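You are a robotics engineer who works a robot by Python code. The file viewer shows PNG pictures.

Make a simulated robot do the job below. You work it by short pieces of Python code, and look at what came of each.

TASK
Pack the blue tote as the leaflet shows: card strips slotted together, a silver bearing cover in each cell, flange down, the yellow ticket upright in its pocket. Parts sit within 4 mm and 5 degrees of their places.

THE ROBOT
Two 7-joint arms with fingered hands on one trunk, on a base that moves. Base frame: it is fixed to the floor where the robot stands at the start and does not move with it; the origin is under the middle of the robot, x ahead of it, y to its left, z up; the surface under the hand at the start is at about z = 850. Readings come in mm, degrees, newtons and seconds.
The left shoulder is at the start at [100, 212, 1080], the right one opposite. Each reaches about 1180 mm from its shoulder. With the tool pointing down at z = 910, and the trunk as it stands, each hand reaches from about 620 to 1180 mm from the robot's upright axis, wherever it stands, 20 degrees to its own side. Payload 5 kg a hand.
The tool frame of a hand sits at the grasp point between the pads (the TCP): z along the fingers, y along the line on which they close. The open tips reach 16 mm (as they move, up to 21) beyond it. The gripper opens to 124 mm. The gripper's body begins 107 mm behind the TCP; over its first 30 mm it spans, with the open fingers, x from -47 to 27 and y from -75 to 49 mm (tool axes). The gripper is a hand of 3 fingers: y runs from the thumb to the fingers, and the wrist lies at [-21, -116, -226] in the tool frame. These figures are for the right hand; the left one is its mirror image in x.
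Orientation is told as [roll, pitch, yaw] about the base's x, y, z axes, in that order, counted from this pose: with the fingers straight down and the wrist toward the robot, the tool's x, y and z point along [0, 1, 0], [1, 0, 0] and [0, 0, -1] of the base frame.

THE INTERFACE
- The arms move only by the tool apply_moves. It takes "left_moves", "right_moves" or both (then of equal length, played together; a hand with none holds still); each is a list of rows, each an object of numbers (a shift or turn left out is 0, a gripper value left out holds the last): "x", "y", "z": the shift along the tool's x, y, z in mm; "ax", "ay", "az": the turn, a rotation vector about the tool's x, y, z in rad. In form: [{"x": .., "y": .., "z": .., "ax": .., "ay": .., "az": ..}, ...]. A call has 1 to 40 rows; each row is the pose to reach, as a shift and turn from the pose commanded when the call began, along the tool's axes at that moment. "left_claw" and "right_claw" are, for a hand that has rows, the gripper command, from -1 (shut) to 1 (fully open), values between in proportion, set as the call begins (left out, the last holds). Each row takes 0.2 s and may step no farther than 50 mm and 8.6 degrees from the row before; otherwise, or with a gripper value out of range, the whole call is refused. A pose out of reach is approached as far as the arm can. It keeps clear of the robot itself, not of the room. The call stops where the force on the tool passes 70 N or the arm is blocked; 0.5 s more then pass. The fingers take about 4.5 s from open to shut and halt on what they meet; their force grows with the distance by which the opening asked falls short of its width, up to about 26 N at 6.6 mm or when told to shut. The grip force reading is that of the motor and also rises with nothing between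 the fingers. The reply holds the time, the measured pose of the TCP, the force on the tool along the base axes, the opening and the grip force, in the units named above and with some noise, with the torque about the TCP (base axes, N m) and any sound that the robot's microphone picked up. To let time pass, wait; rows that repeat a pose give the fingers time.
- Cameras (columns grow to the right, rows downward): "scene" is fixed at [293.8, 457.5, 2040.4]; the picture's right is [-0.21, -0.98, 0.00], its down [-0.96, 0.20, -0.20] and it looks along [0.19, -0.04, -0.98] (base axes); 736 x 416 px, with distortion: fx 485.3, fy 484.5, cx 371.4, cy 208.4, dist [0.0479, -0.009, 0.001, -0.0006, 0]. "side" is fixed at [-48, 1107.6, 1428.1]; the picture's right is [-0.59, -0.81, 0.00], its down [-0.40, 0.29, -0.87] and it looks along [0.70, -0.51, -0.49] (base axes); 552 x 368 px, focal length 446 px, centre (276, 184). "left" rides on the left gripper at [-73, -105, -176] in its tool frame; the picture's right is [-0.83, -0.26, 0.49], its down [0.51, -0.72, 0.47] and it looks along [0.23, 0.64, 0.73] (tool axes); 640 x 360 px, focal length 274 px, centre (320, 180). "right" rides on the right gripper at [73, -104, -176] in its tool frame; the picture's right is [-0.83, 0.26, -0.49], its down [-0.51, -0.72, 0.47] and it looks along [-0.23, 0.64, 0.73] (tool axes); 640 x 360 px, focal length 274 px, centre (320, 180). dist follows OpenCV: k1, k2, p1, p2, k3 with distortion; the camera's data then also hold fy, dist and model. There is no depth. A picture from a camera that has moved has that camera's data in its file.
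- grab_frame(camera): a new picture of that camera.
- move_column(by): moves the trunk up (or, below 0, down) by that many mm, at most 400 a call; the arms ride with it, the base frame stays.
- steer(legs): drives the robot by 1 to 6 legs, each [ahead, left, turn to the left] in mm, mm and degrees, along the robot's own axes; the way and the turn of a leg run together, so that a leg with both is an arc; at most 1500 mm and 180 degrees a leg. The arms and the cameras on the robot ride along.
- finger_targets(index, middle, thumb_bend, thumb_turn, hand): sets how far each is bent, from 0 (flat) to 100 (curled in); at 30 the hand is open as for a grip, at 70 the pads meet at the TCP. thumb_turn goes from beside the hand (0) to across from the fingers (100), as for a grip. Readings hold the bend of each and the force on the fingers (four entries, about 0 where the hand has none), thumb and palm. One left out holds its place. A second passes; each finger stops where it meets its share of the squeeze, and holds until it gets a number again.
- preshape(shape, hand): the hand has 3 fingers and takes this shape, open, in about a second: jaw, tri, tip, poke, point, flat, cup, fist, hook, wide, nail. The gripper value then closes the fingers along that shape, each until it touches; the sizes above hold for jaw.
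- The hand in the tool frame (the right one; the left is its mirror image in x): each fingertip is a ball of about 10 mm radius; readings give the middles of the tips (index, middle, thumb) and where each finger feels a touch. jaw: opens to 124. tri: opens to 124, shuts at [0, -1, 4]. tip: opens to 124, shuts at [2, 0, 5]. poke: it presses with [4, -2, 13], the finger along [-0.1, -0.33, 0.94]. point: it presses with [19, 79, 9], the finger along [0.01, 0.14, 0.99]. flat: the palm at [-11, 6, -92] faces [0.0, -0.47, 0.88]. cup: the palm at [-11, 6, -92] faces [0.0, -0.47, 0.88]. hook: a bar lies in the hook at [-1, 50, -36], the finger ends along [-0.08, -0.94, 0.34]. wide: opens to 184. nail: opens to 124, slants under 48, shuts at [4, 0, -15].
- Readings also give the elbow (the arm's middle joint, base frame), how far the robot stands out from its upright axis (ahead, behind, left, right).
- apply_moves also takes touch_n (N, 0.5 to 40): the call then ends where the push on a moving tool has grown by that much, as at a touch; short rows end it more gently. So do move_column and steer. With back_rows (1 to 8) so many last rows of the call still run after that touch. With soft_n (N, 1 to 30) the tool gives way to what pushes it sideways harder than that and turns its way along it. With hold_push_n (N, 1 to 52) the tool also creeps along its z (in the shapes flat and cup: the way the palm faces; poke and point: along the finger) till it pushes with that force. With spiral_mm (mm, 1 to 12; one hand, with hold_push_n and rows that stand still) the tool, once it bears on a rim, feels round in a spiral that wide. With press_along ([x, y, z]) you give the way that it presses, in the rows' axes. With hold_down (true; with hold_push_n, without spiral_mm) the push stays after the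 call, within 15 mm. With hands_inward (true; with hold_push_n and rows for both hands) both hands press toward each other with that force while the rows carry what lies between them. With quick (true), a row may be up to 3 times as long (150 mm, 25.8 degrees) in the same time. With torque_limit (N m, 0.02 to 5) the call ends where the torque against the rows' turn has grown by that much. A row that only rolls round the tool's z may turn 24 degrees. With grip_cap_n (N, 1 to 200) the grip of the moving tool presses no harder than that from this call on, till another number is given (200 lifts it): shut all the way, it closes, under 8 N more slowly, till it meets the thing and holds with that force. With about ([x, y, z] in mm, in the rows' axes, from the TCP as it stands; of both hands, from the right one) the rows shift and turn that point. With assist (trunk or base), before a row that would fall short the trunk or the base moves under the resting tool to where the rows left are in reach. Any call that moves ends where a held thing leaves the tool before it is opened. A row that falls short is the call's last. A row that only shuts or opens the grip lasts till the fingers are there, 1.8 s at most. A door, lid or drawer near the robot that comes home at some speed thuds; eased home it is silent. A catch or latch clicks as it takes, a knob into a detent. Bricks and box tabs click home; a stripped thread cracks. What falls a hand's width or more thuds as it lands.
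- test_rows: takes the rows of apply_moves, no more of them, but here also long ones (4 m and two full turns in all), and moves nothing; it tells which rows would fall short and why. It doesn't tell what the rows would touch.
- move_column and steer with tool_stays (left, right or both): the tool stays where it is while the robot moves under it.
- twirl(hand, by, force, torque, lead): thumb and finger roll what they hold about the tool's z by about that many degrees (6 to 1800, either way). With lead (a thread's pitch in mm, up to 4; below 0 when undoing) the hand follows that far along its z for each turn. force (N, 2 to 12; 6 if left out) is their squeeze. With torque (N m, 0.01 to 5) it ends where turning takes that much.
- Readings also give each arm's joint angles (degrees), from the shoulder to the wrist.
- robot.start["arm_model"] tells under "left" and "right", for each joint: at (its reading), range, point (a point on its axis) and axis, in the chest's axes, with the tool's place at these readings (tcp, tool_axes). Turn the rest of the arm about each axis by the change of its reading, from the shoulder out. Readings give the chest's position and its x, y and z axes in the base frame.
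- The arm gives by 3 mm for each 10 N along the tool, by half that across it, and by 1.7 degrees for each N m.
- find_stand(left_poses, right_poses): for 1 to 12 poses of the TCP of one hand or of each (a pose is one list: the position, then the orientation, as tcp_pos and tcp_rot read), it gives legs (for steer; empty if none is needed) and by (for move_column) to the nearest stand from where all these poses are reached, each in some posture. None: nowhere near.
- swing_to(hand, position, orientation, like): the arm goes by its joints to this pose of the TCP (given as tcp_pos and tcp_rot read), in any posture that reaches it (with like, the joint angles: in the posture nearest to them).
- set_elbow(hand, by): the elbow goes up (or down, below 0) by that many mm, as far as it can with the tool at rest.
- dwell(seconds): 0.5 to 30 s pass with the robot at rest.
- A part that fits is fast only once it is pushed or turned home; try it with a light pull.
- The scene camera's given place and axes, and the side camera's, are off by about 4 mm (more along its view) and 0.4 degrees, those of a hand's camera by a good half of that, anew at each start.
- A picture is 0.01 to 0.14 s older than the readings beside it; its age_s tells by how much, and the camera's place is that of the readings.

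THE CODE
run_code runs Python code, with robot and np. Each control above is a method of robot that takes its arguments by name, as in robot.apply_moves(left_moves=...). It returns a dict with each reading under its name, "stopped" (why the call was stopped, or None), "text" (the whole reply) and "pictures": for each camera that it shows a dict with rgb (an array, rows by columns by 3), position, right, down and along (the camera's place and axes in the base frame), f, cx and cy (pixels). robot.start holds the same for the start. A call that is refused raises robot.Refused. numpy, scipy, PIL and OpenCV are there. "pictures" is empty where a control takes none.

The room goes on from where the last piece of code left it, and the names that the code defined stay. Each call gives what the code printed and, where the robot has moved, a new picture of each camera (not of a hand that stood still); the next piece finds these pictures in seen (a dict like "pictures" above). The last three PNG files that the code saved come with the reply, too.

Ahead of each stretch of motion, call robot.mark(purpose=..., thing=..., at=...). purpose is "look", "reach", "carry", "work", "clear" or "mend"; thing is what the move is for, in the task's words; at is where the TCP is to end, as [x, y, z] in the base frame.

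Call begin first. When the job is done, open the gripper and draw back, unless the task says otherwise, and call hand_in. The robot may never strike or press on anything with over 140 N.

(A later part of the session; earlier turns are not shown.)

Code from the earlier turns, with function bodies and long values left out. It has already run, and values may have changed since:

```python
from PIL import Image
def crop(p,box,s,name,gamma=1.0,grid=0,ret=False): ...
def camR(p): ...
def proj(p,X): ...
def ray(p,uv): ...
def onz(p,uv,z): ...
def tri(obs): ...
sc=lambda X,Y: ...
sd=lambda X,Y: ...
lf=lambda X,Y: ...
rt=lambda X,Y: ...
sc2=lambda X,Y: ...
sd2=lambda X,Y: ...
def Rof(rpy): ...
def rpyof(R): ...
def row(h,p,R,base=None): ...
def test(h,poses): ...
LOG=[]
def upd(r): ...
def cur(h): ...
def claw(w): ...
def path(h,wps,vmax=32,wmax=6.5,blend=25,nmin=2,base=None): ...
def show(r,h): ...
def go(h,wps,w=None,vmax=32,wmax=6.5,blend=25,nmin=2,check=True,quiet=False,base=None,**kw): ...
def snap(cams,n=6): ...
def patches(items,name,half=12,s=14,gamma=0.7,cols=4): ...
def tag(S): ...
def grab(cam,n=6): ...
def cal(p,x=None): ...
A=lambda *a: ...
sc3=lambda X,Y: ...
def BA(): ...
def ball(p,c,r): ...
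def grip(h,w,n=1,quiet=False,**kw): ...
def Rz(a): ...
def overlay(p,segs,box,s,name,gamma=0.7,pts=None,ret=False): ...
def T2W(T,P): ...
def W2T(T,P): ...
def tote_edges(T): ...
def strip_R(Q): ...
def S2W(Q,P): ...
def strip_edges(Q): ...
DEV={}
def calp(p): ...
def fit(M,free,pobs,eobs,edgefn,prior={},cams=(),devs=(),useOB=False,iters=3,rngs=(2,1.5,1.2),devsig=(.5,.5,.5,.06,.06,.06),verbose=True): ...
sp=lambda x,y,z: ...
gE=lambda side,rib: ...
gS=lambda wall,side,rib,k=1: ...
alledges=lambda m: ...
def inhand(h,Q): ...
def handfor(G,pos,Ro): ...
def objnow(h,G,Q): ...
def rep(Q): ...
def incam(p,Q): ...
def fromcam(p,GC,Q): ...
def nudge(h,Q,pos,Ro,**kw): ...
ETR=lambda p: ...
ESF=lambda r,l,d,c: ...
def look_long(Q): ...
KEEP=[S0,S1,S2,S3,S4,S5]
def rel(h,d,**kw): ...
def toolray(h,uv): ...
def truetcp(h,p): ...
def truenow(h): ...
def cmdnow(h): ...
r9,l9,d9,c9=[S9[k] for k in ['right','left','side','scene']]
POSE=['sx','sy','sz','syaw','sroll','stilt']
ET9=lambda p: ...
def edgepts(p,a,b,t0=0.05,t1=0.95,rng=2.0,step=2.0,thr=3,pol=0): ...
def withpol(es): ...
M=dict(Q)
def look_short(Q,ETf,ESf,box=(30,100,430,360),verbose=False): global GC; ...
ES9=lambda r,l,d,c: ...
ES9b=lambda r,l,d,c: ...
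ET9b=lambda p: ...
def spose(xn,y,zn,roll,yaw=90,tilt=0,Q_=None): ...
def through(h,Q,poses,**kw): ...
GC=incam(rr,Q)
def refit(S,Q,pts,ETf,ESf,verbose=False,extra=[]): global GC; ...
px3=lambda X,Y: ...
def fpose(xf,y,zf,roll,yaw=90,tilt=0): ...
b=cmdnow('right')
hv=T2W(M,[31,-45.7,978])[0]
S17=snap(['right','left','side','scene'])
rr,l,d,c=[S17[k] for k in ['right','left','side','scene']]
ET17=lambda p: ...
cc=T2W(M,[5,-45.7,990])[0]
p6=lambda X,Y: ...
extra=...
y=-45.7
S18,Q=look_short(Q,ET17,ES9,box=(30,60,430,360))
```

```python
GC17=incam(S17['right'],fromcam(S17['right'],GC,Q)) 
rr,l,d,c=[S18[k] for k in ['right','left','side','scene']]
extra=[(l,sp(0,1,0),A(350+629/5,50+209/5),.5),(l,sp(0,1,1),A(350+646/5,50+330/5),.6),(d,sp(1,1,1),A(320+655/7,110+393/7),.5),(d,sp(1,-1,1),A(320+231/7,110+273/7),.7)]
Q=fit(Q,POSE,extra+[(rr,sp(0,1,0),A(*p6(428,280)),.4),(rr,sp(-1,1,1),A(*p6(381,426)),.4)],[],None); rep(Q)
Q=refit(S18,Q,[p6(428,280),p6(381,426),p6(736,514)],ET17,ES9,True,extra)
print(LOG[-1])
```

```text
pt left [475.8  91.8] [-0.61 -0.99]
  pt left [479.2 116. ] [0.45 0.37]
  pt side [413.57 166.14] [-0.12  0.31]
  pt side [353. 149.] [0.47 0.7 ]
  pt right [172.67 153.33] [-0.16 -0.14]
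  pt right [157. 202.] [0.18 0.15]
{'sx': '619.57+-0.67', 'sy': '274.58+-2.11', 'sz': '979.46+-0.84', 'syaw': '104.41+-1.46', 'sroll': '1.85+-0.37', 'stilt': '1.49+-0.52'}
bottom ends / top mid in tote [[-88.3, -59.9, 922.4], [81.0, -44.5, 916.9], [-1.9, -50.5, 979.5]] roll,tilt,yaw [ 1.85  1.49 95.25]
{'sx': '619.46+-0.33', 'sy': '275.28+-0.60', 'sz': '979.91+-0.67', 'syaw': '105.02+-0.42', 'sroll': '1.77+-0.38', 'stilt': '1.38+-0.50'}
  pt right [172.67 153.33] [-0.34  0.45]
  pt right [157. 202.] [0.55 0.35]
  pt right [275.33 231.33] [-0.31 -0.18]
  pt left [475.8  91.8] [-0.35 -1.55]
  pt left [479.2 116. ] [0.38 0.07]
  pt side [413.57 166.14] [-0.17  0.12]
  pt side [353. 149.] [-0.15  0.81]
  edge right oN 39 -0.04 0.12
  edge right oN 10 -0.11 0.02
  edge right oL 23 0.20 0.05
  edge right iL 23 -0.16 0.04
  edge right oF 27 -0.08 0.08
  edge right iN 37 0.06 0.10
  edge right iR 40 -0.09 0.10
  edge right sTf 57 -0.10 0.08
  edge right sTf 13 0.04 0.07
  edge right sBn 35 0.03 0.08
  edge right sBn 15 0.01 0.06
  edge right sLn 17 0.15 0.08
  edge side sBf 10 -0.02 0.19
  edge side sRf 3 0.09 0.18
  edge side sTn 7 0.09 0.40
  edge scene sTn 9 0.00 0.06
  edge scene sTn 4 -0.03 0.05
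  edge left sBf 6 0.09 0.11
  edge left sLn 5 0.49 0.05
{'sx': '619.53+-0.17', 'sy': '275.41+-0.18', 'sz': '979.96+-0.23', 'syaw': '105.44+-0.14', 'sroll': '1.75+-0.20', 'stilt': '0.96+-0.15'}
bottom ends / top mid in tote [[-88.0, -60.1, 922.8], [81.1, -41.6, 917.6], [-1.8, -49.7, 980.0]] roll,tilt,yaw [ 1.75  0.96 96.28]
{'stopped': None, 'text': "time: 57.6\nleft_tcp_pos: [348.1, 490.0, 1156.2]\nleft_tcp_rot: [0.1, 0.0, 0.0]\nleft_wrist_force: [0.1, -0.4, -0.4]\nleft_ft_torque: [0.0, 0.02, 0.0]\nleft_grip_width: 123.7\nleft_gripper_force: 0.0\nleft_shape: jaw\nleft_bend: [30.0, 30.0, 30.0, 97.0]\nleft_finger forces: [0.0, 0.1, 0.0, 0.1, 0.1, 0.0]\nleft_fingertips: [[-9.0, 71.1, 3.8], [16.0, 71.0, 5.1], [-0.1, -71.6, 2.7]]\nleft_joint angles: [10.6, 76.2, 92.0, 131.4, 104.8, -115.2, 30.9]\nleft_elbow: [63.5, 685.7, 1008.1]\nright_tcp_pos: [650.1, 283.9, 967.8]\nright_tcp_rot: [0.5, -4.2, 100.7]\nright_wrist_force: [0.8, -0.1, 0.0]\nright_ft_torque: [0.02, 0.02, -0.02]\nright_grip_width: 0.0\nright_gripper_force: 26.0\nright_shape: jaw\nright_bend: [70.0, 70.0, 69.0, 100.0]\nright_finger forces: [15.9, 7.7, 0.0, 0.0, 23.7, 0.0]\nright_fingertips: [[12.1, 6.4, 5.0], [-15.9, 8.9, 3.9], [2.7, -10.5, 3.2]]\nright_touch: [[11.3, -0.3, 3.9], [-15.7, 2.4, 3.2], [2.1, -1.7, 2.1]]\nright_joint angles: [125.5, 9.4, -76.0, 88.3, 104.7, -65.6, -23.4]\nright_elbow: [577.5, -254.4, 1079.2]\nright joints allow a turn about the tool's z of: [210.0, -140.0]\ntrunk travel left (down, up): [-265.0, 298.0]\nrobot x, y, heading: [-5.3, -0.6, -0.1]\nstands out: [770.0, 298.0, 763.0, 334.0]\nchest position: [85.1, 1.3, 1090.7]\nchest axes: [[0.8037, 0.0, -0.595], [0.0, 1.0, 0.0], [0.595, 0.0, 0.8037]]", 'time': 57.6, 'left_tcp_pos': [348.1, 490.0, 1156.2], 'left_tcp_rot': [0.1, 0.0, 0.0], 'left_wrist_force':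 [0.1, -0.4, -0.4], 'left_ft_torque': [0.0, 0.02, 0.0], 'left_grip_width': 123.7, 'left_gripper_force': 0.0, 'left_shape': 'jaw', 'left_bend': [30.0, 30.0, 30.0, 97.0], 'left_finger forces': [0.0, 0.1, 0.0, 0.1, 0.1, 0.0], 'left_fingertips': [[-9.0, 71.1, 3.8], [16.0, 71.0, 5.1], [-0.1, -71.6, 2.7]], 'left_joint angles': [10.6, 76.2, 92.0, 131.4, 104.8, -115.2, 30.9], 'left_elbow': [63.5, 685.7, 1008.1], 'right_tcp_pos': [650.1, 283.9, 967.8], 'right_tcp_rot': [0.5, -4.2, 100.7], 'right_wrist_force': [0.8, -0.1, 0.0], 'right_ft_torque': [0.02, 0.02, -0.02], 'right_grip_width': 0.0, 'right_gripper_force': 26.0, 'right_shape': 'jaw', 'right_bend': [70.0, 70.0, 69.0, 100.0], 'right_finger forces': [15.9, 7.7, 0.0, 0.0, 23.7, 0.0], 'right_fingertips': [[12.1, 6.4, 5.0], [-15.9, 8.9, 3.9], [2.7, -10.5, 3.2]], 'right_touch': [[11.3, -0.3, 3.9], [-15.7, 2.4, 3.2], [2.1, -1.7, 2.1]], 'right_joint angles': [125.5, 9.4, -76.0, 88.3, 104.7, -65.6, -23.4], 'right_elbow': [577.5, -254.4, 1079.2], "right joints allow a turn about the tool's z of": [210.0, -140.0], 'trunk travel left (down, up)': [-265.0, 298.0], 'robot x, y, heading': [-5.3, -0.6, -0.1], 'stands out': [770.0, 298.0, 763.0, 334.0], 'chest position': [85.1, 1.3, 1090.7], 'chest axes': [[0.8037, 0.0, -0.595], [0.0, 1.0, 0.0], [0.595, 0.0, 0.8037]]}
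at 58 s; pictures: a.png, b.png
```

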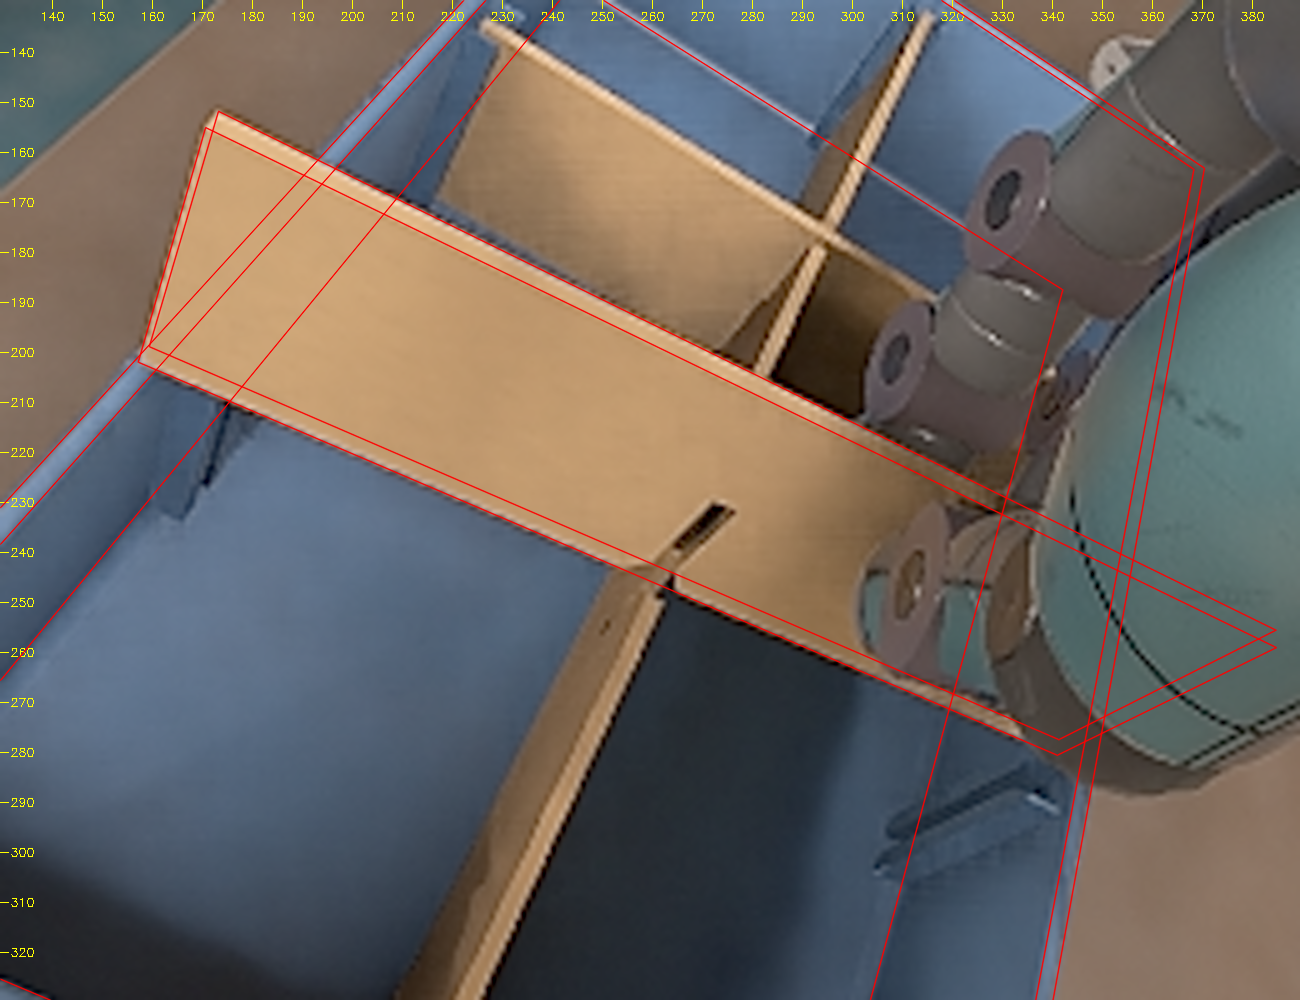

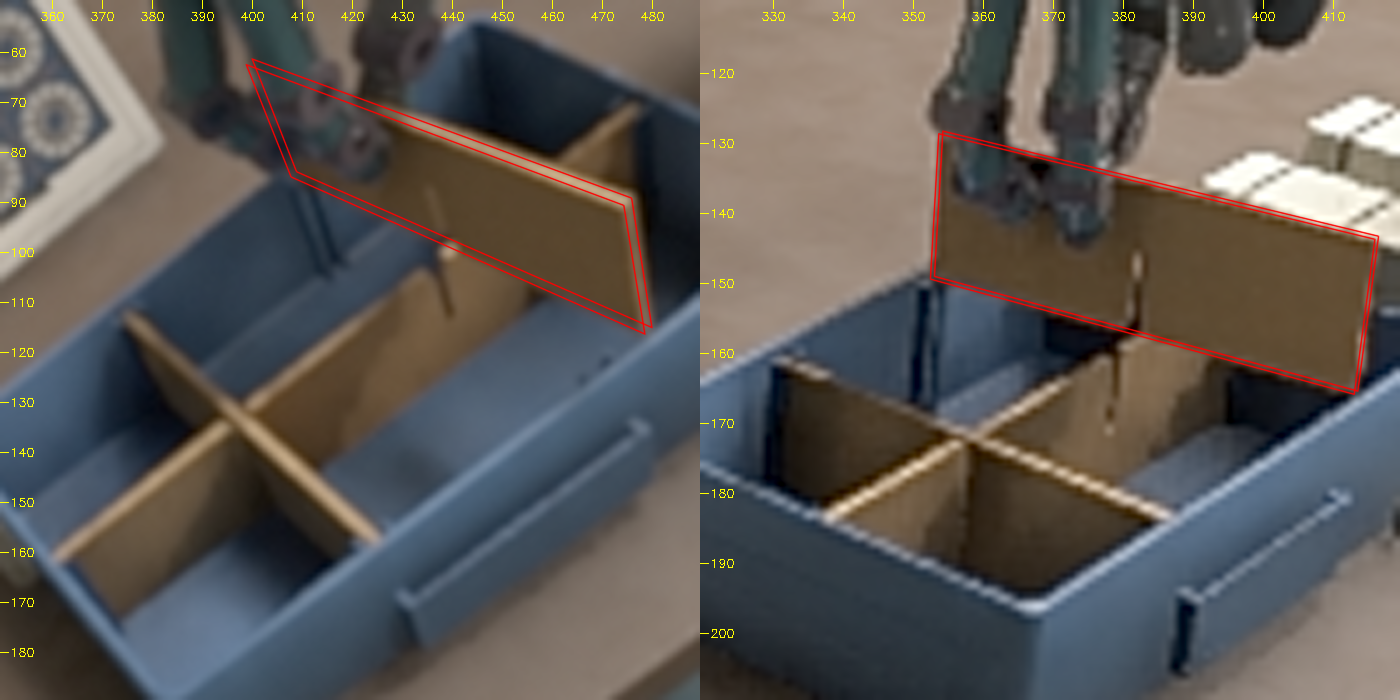

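```python
robot.mark(purpose='mend',thing='second short card strip',at=[652,286,968])
r=through('right',Q,[fpose(83.2,y,917.5,1.8)],vmax=5,wmax=3.5,check=False,grip_cap_n=10)
S19,Q=look_short(Q,ET17,ES9,box=(30,60,430,360))
```

```text
t 58.5 stopped: None
   tcp_pos [650.5, 285.0, 968.2]
   tcp_rot [0.9, -5.4, 94.4]
   wrist_force [0.2, 0.0, 0.7]
   ft_torque [0.02, -0.04, 0.04]
   grip_width 0.0
   gripper_force 10.6
   finger forces [7.5, 3.6, 0.1, 0.1, 11.1, 0.1]
   fingertips [[9.4, 8.5, 5.2], [-15.2, 9.6, 5.9], [0.2, -9.8, 2.7]]
   joint angles [125.9, 10.7, -76.8, 90.9, 101.2, -62.2, -15.7]
  * right_touch [[8.1, 0.9, 3.9], [-16.3, 1.7, 3.5], [1.3, -2.2, 4.6]]
  * right joints allow a turn about the tool's z of [200.0, -140.0]
{}
bottom ends / top mid in tote [[-87.6, -45.3, 922.7], [82.4, -45.2, 916.7], [-0.5, -45.3, 979.5]] roll,tilt,yaw [ 2.02 -0.03 90.04]
{'sx': '618.56+-0.27', 'sy': '281.39+-0.20', 'sz': '977.91+-0.23', 'syaw': '97.51+-0.16', 'sroll': '0.01+-0.24', 'stilt': '0.40+-0.20'}
bottom ends / top mid in tote [[-86.8, -41.6, 918.1], [83.3, -46.5, 918.0], [-1.8, -43.6, 977.9]] roll,tilt,yaw [ 0.01  0.4  88.35]
[ 0.58  0.2   0.9  -0.02  0.    0.02]
at 58 s; pictures: scene, right, side, a.png, b.png
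```

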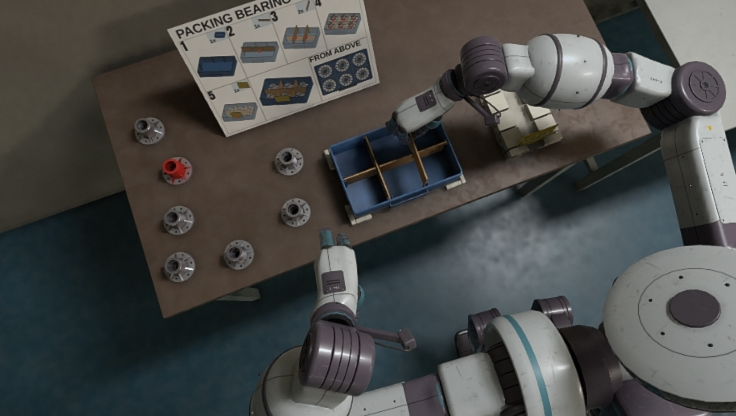

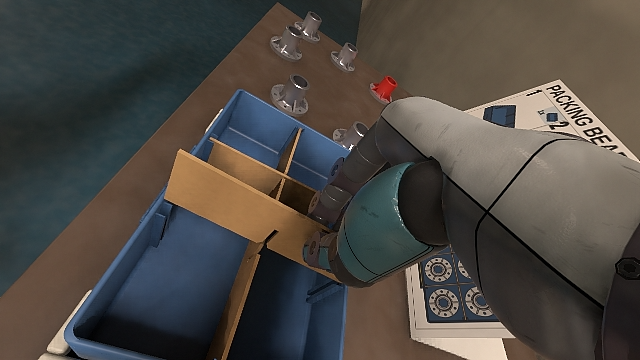

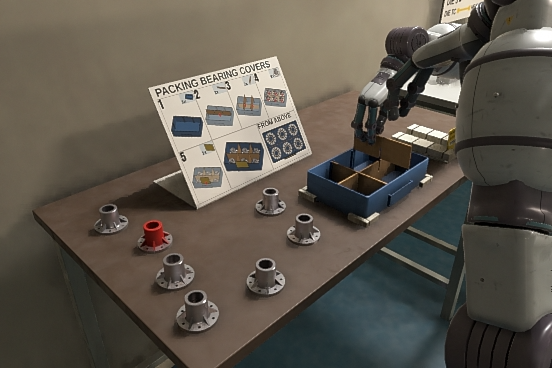

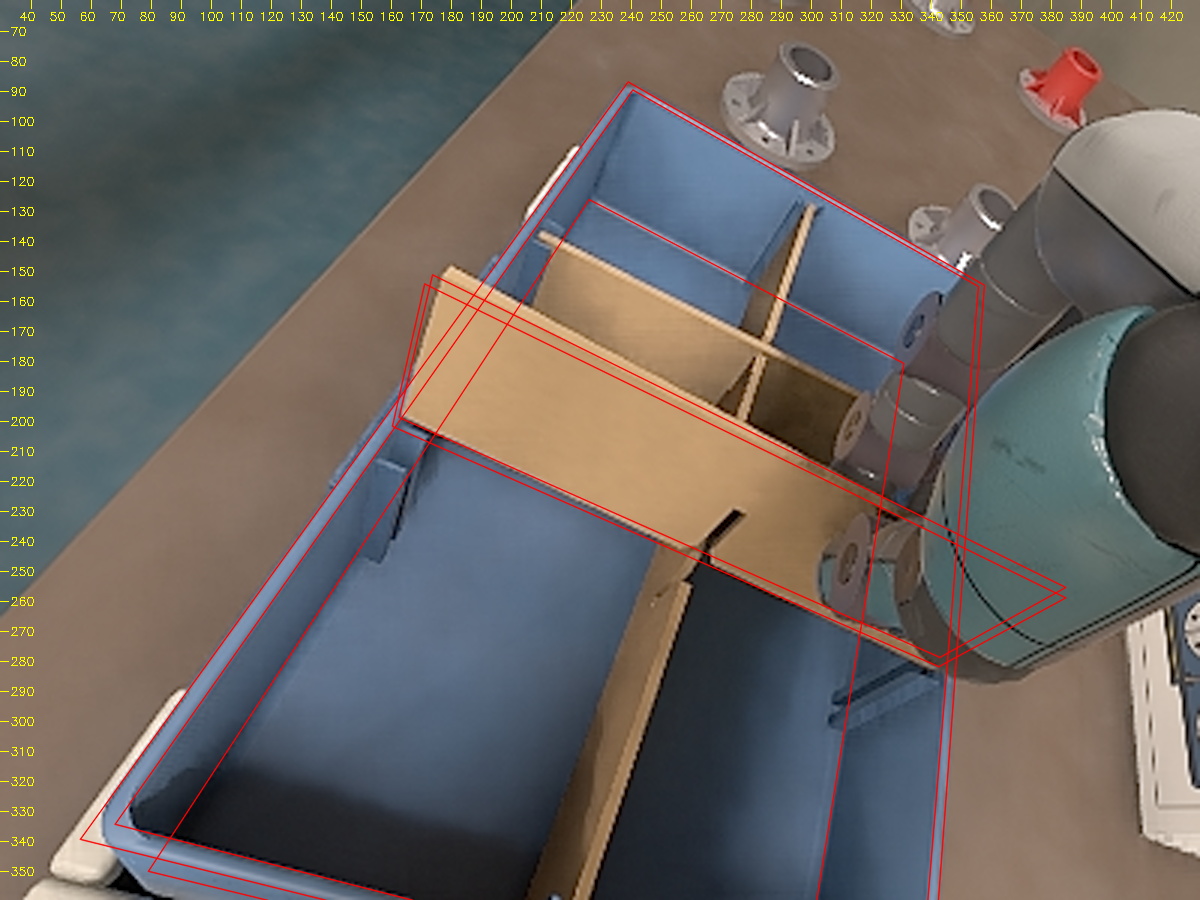

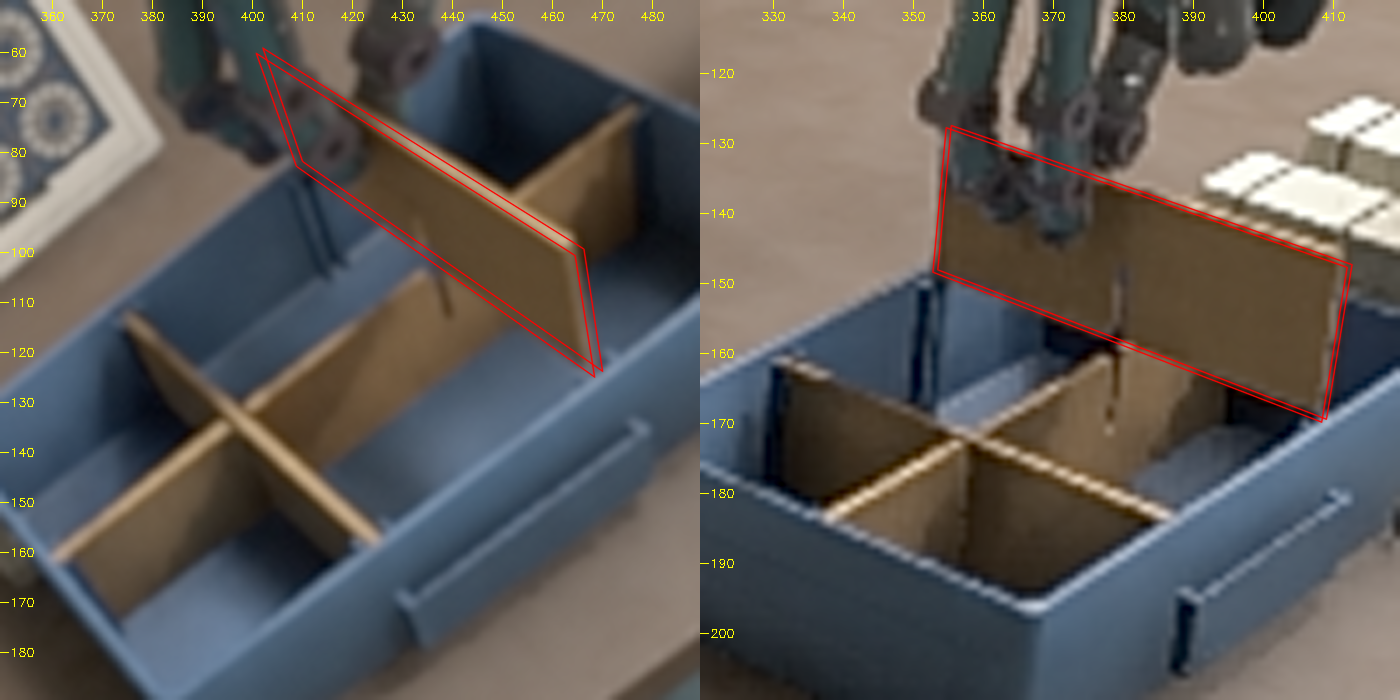

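```python
Q['sroll']=1.5;Q['syaw']-=1;Q['sz']+=1
Q=refit(S19,Q,[p6(447,268),p6(400,416),p6(741,512)],ET17,ES9,True)
```

```text
{'sx': '620.91+-0.39', 'sy': '281.65+-0.72', 'sz': '979.38+-0.83', 'syaw': '96.19+-0.46', 'sroll': '1.46+-0.38', 'stilt': '0.89+-0.49'}
  pt right [179.   149.33] [-0.09  0.74]
  pt right [163.33 198.67] [ 0.11 -0.17]
  pt right [277.   230.67] [-0.19 -0.27]
  edge right oN 38 -0.14 0.09
  edge right oN 10 0.08 0.11
  edge right oL 24 0.16 0.06
  edge right iL 24 -0.25 0.05
  edge right oF 29 -0.07 0.08
  edge right iN 40 0.03 0.08
  edge right iR 32 -0.08 0.09
  edge right sTf 56 -0.02 0.09
  edge right sTf 13 -0.01 0.10
  edge right sBn 35 0.08 0.08
  edge right sBn 15 0.08 0.10
  edge right sLn 17 0.09 0.11
  edge side sBf 9 -0.06 0.19
  edge side sRf 3 0.20 0.17
  edge side sTn 8 0.60 0.08
  edge scene sTn 4 -0.08 0.03
  edge scene sTn 4 -0.12 0.04
  edge left sBf 6 0.06 0.32
  edge left sLn 4 0.33 0.04
{'sx': '620.99+-0.19', 'sy': '281.87+-0.19', 'sz': '978.67+-0.24', 'syaw': '96.59+-0.14', 'sroll': '1.70+-0.20', 'stilt': '0.25+-0.16'}
bottom ends / top mid in tote [[-86.0, -39.9, 921.4], [83.9, -47.5, 916.3], [0.7, -43.5, 978.7]] roll,tilt,yaw [ 1.7   0.25 87.43]
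at 58 s; pictures: a.png, b.png
```

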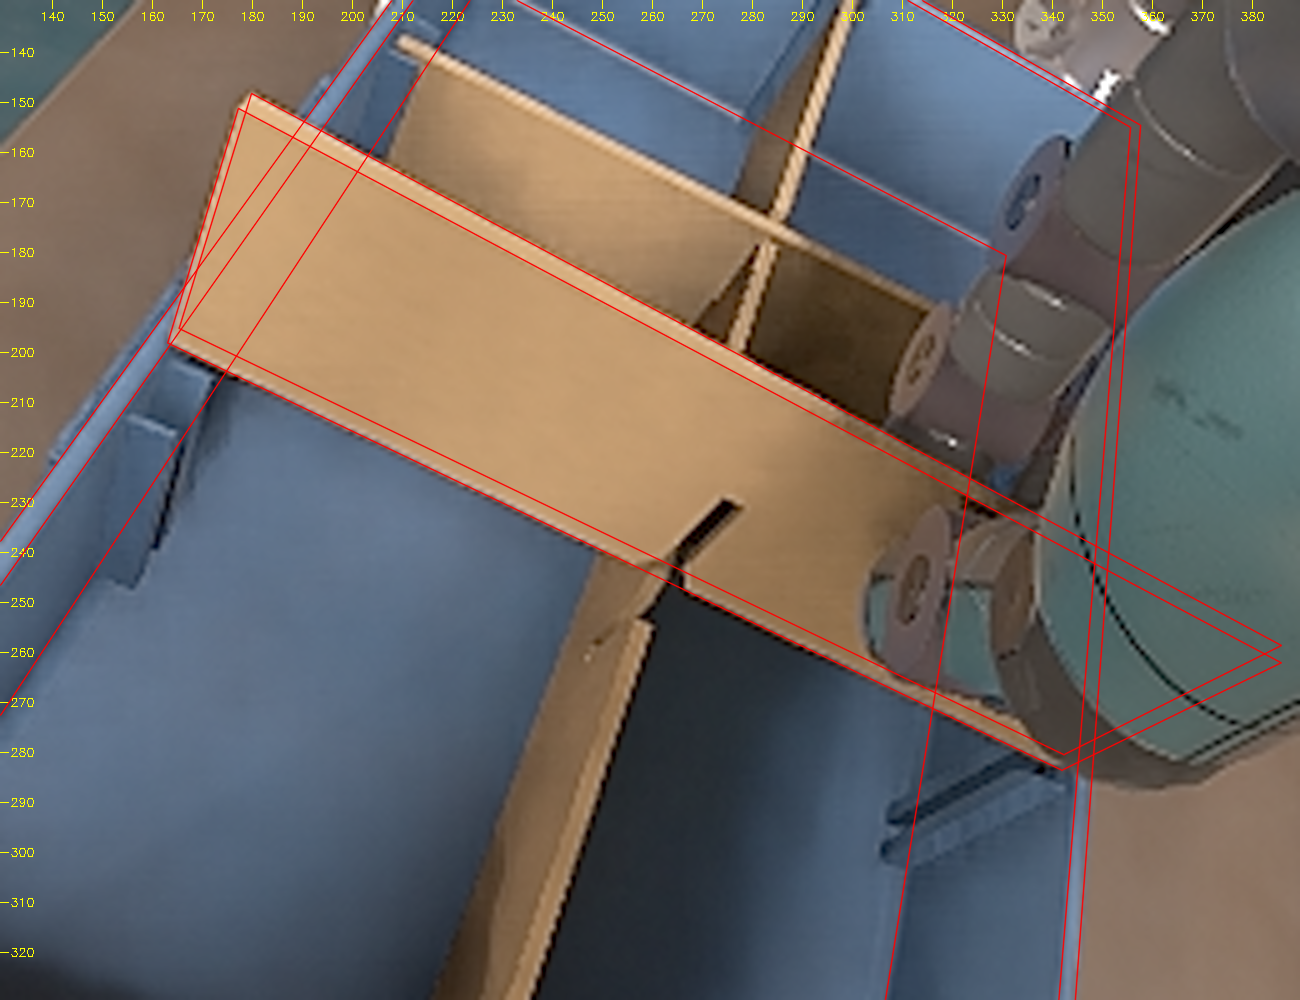

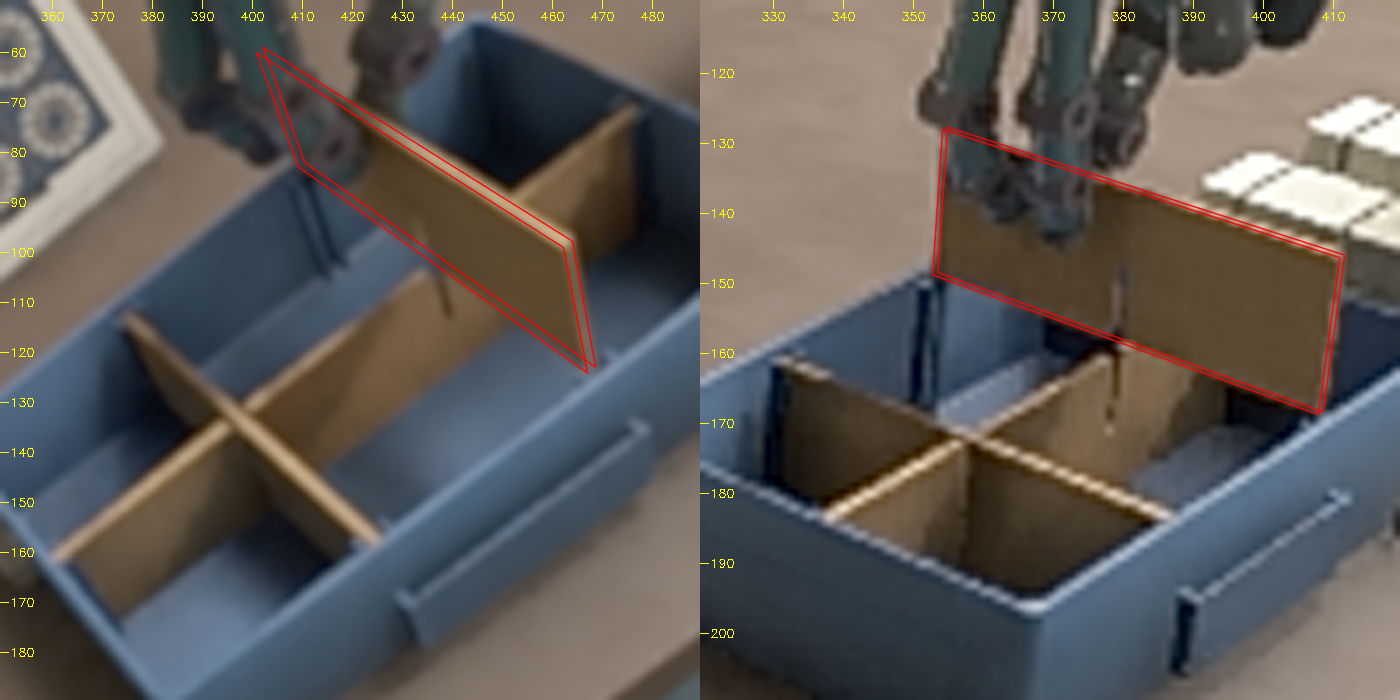

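```python
robot.mark(purpose='carry',thing='second short card strip',at=[652,285,902])
r=through('right',Q,[fpose(85.3,y,914.8,1.7),fpose(85.3,y,911,1.2),fpose(85,y,904,0)],vmax=2.2,wmax=1,blend=1,check=False,touch_n=3)
S20,Q=look_short(Q,ET17,ES9b,box=(30,60,430,360))
```

```text
t 60.9 stopped: None
   tcp_pos [651.2, 284.8, 954.2]
   tcp_rot [-1.1, -5.7, 97.3]
   wrist_force [-0.4, 0.0, 1.0]
   ft_torque [0.01, 0.01, 0.0]
   grip_width 0.0
   gripper_force 10.0
   finger forces [6.3, 2.6, 0.1, 0.0, 8.9, 0.1]
   fingertips [[9.0, 7.4, 5.1], [-16.0, 8.6, 3.7], [1.5, -11.1, 2.8]]
   joint angles [124.9, 11.0, -77.3, 91.5, 100.9, -61.4, -19.3]
  * right_touch [[9.1, 0.5, 5.8], [-16.3, 1.7, 3.2], [0.7, -2.0, 3.8]]
  * right joints allow a turn about the tool's z of [190.0, -150.0]
{}
bottom ends / top mid in tote [[-85.9, -45.7, 904.3], [84.3, -45.2, 904.8], [-1.0, -45.5, 964.4]] roll,tilt,yaw [-0.17 -0.01 90.18]
{'sx': '618.29+-0.27', 'sy': '279.52+-0.23', 'sz': '962.78+-0.26', 'syaw': '98.79+-0.22', 'sroll': '-2.60+-0.31', 'stilt': '-0.31+-0.17'}
bottom ends / top mid in tote [[-84.6, -44.6, 899.1], [85.4, -45.7, 906.9], [-2.3, -45.4, 962.8]] roll,tilt,yaw [-2.6  -0.31 89.64]
[ 0.74 -0.96  1.09  0.01 -0.01 -0.02]
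at 61 s; pictures: scene, right, side, a.png, b.png
```

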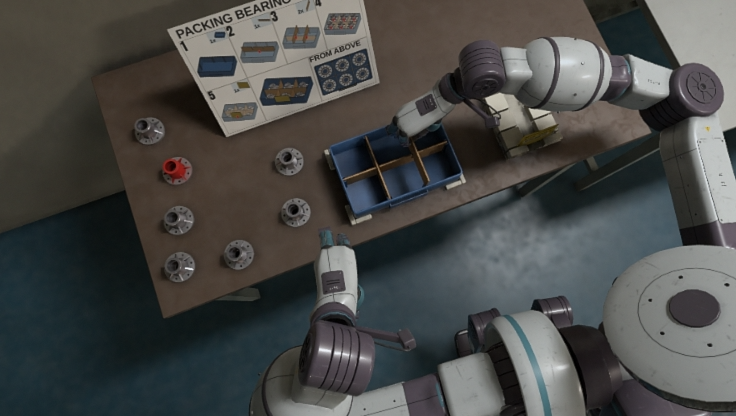

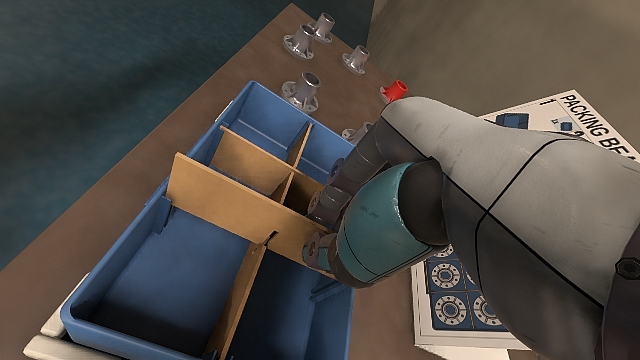

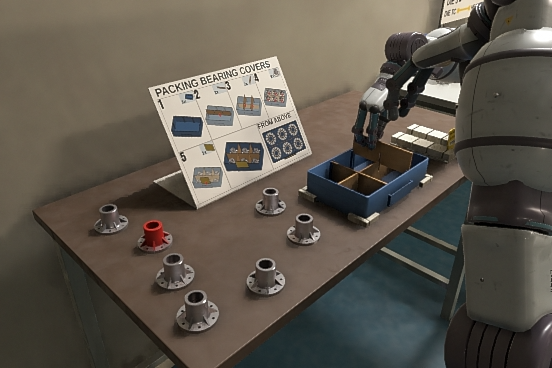

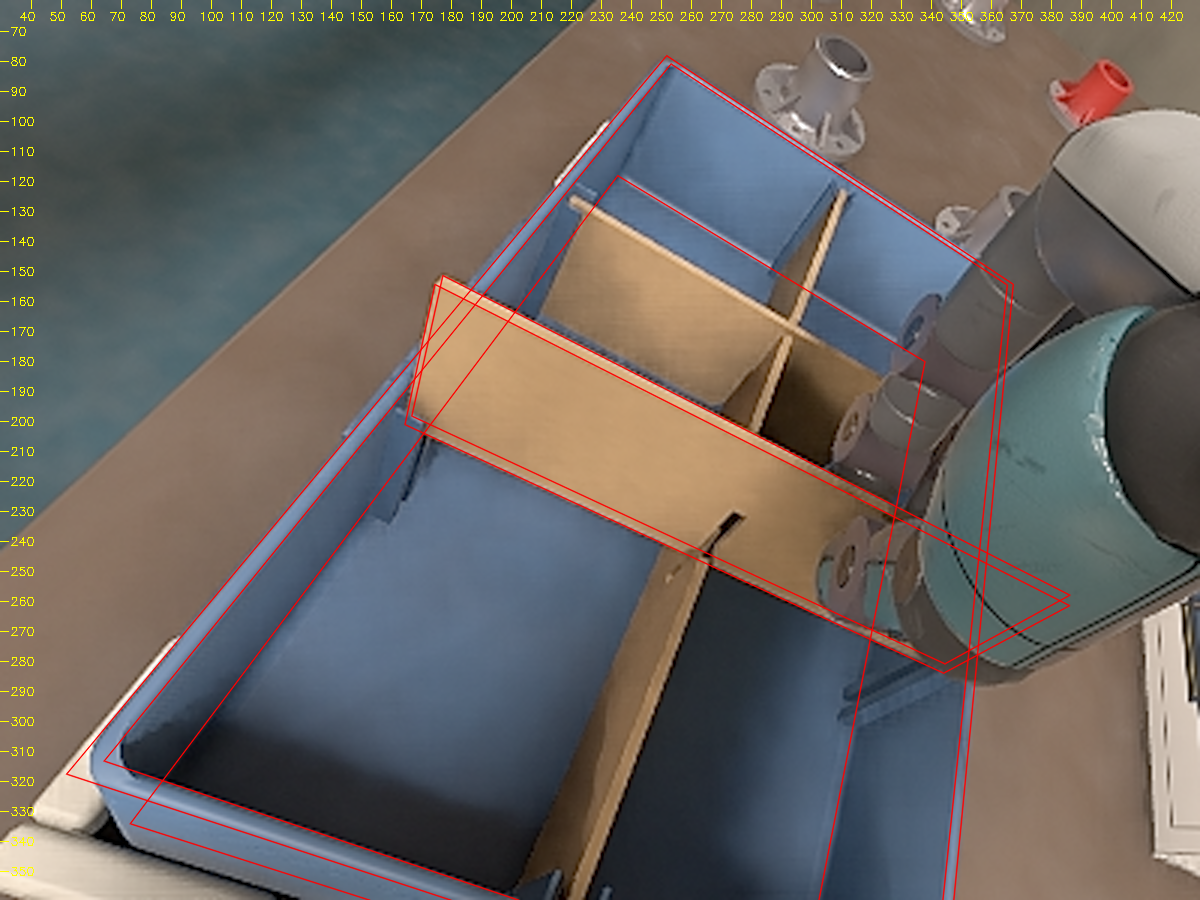

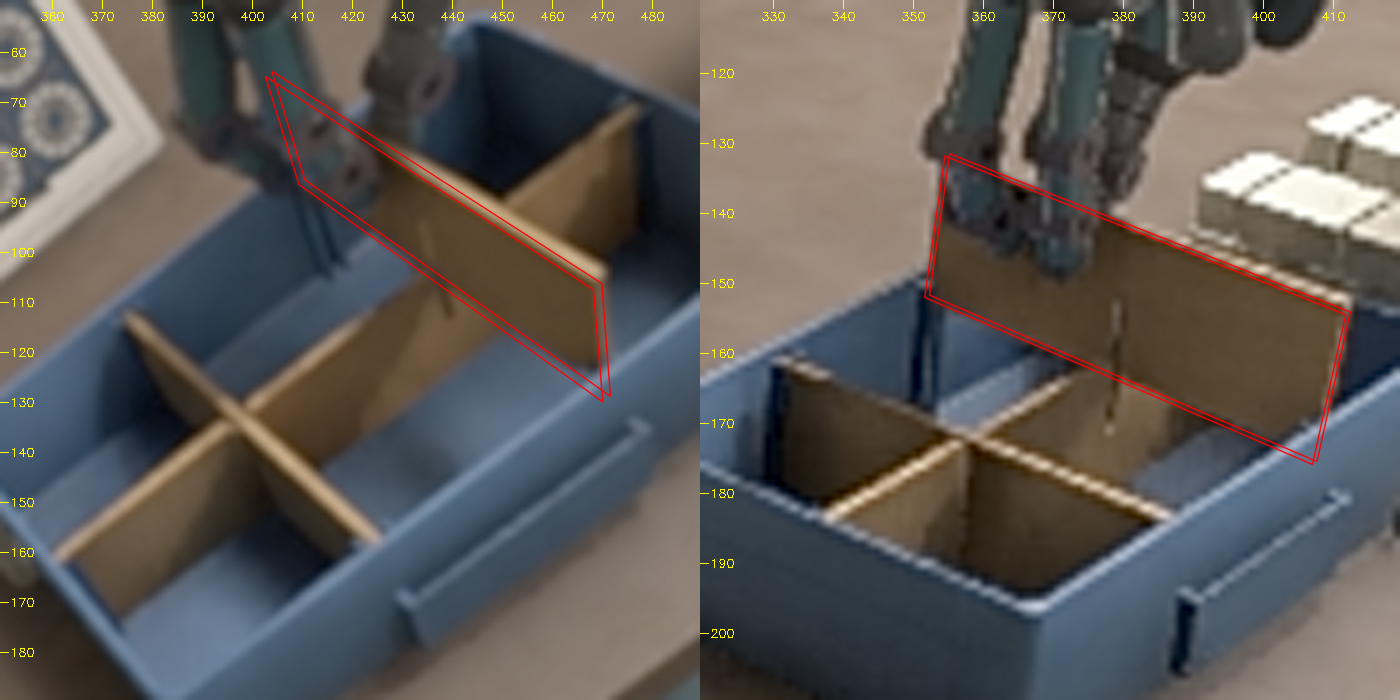

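```python
rr,l,d,c=[S20[k] for k in ['right','left','side','scene']]
Q['sroll']=-1.2; Q['sz']=964
Q=refit(S20,Q,[p6(440,280),None,p6(740,515)],ET17,ES9b,True,[(l,sp(0,1,0),A(350+603/5,50+279/5),.4),(d,sp(0,1,0),A(320+648/7,110+304/7),.5),(d,sp(1,-1,1),A(320+226/7,110+300/7),.8)])
crop(rr,(290,255,370,320),12,'c.png',0.5,10)
```

```text
{'sx': '619.17+-0.27', 'sy': '278.97+-0.79', 'sz': '963.64+-0.66', 'syaw': '99.31+-0.55', 'sroll': '-1.84+-0.49', 'stilt': '-0.10+-1.37'}
  pt right [176.67 153.33] [-0.24 -0.01]
  pt right [276.67 231.67] [-0.44 -0.48]
  pt left [470.6 105.8] [-0.95  0.43]
  pt side [412.57 153.43] [0.03 0.67]
  pt side [352.29 152.86] [-0.33 -0.27]
  edge right oN 38 -0.06 0.10
  edge right oN 10 0.02 0.09
  edge right oL 25 0.19 0.06
  edge right iL 24 -0.22 0.10
  edge right oF 30 -0.02 0.10
  edge right iN 40 0.04 0.15
  edge right iR 45 -0.02 0.09
  edge right sTf 55 0.04 0.05
  edge right sTf 8 -0.04 0.06
  edge right sBn 30 -0.04 0.09
  edge right sBn 15 0.09 0.07
  edge right sLn 12 -0.07 0.13
  edge side sBf 7 -0.06 0.09
  edge side sTn 8 0.32 0.08
  edge scene sTn 3 0.61 0.67
  edge scene sTn 2 -0.23 0.05
{'sx': '618.83+-0.22', 'sy': '279.21+-0.22', 'sz': '963.16+-0.26', 'syaw': '99.17+-0.19', 'sroll': '-2.10+-0.26', 'stilt': '-0.47+-0.17'}
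bottom ends / top mid in tote [[-84.7, -45.3, 900.2], [85.4, -45.3, 906.5], [-1.8, -45.8, 963.2]] roll,tilt,yaw [-2.1  -0.47 90.01]
at 61 s; pictures: a.png, b.png, c.png
```

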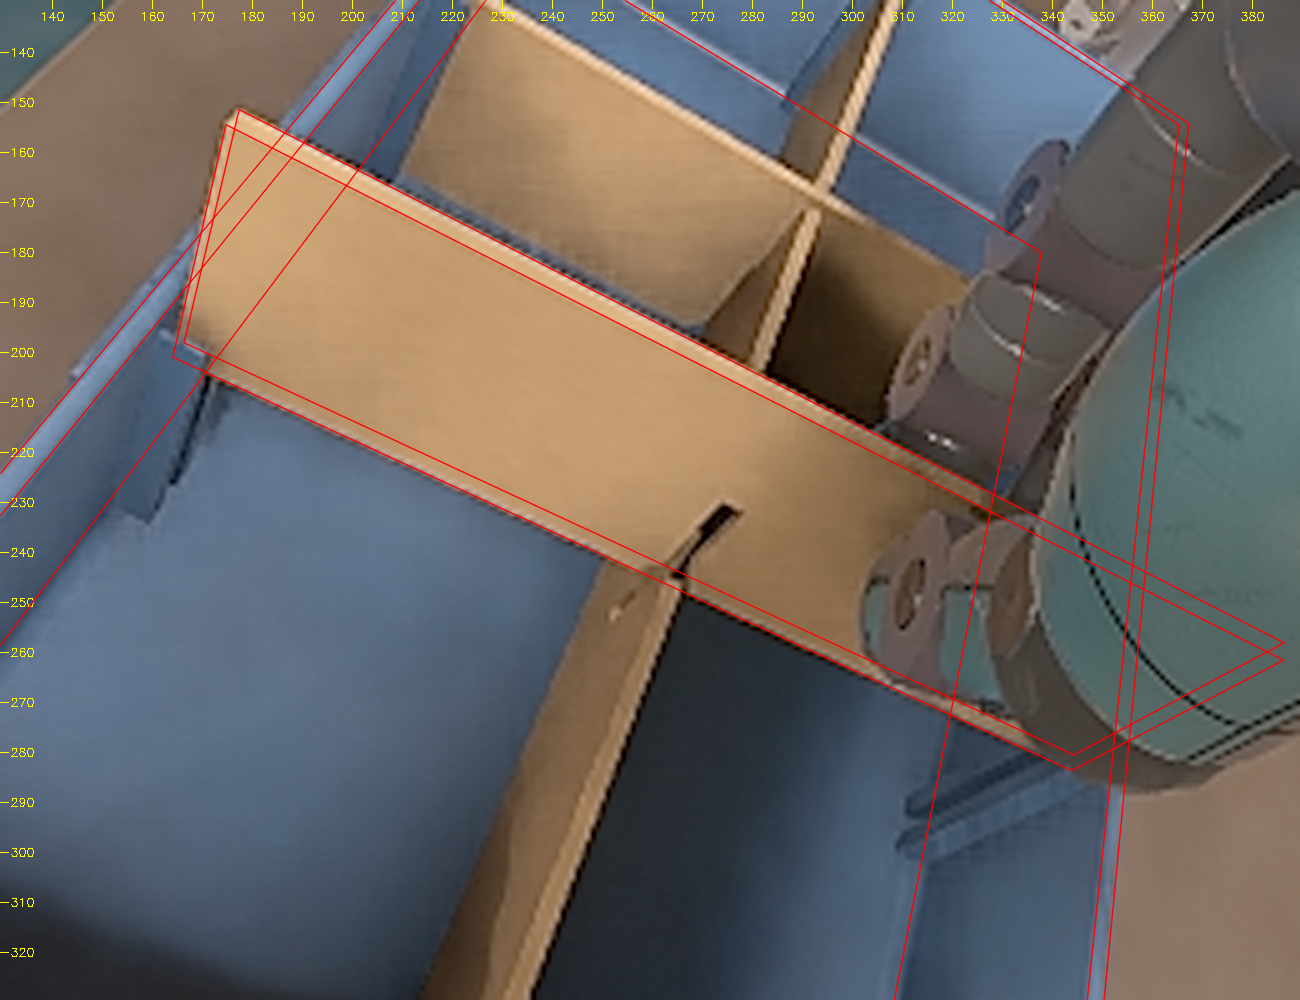

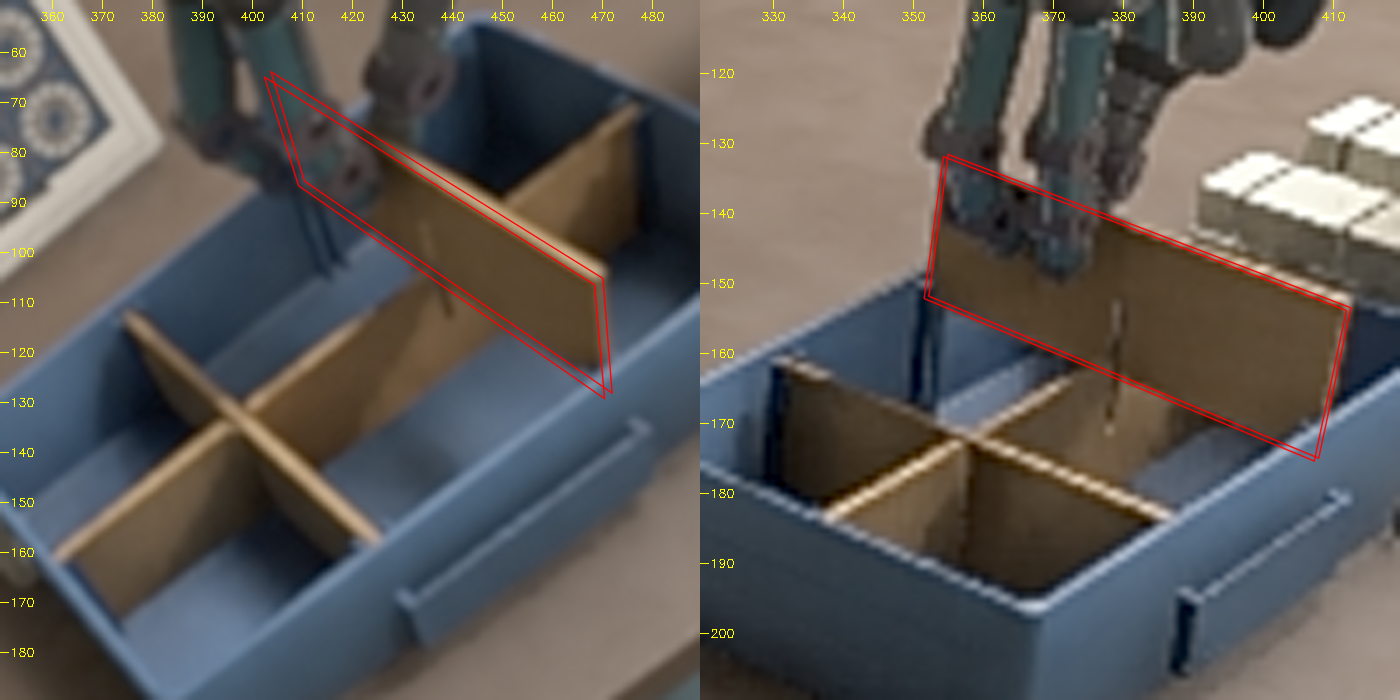

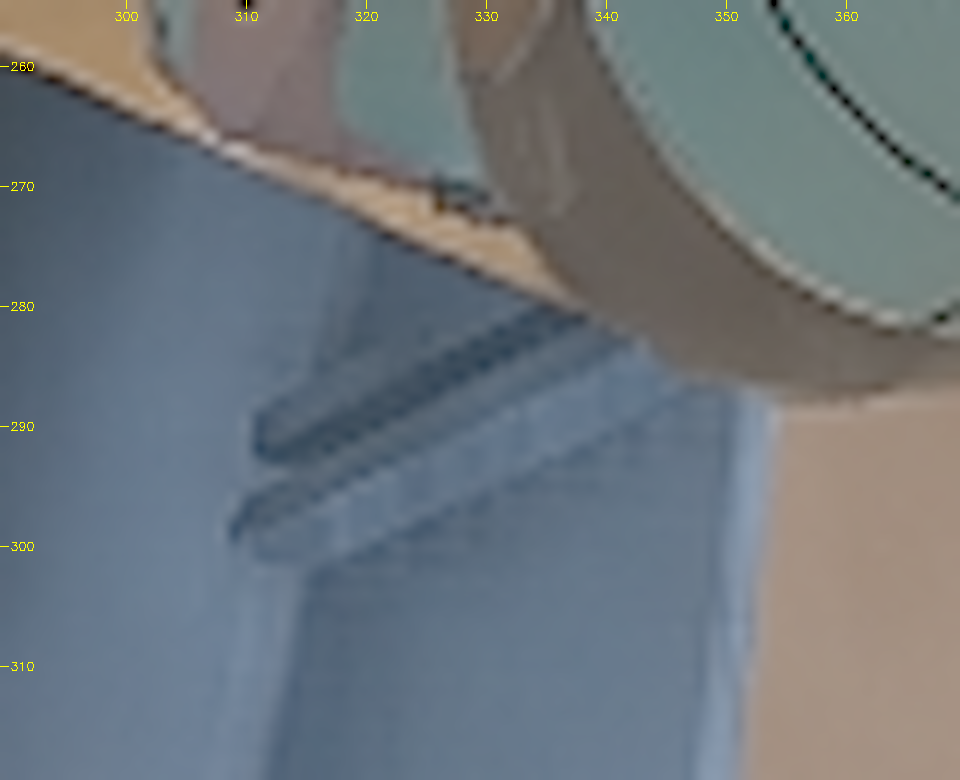

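```python
r=through('right',Q,[fpose(85.1,-45.5,896,-0.3),fpose(85.1,-45.5,850,-0.3)],vmax=5,wmax=1.5,blend=3,touch_n=3.5)
S21=snap(['right','left','side','scene'],4); KEEP.append(S21)
rr=S21['right']; Q2=fromcam(rr,GC,Q); rep(Q2)
overlay(calp(rr),alledges(Q2).values(),(30,30,430,360),3,'a.png')
crop(S21['left'],(330,20,540,220),5,'b.png',0.7)
```

```text
t 64.4 stopped: stopped in row 14 (right hand): the force on the tool changed by as much as was asked; the commanded pose now lies on the row's line, as far along as the tool got
   tcp_pos [651.9, 284.1, 901.7]
   tcp_rot [0.8, -5.2, 97.1]
   wrist_force [0.9, 0.9, 0.4]
   ft_torque [-0.01, 0.02, -0.02]
   grip_width 0.0
   gripper_force 10.6
   finger forces [6.6, 2.5, 0.0, 0.1, 9.0, 0.0]
   fingertips [[9.0, 7.4, 5.1], [-16.0, 8.6, 3.7], [1.5, -11.1, 2.8]]
   joint angles [122.1, 11.0, -79.5, 91.0, 100.2, -59.9, -20.4]
  * right_touch [[9.4, -0.6, 5.3], [-15.9, 1.1, 3.0], [1.4, -2.3, 3.4]]
  * right joints allow a turn about the tool's z of [190.0, -150.0]
  * stopped in row 14 (right hand) the force on the tool changed by as much as was asked; the commanded pose now lies on the row's line, as far along as the tool got
bottom ends / top mid in tote [[-86.1, -45.6, 851.3], [84.1, -45.7, 852.0], [-1.2, -45.7, 911.5]] roll,tilt,yaw [-0.2  -0.03 89.98]
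at 64 s; pictures: scene, right, side, a.png, b.png
```

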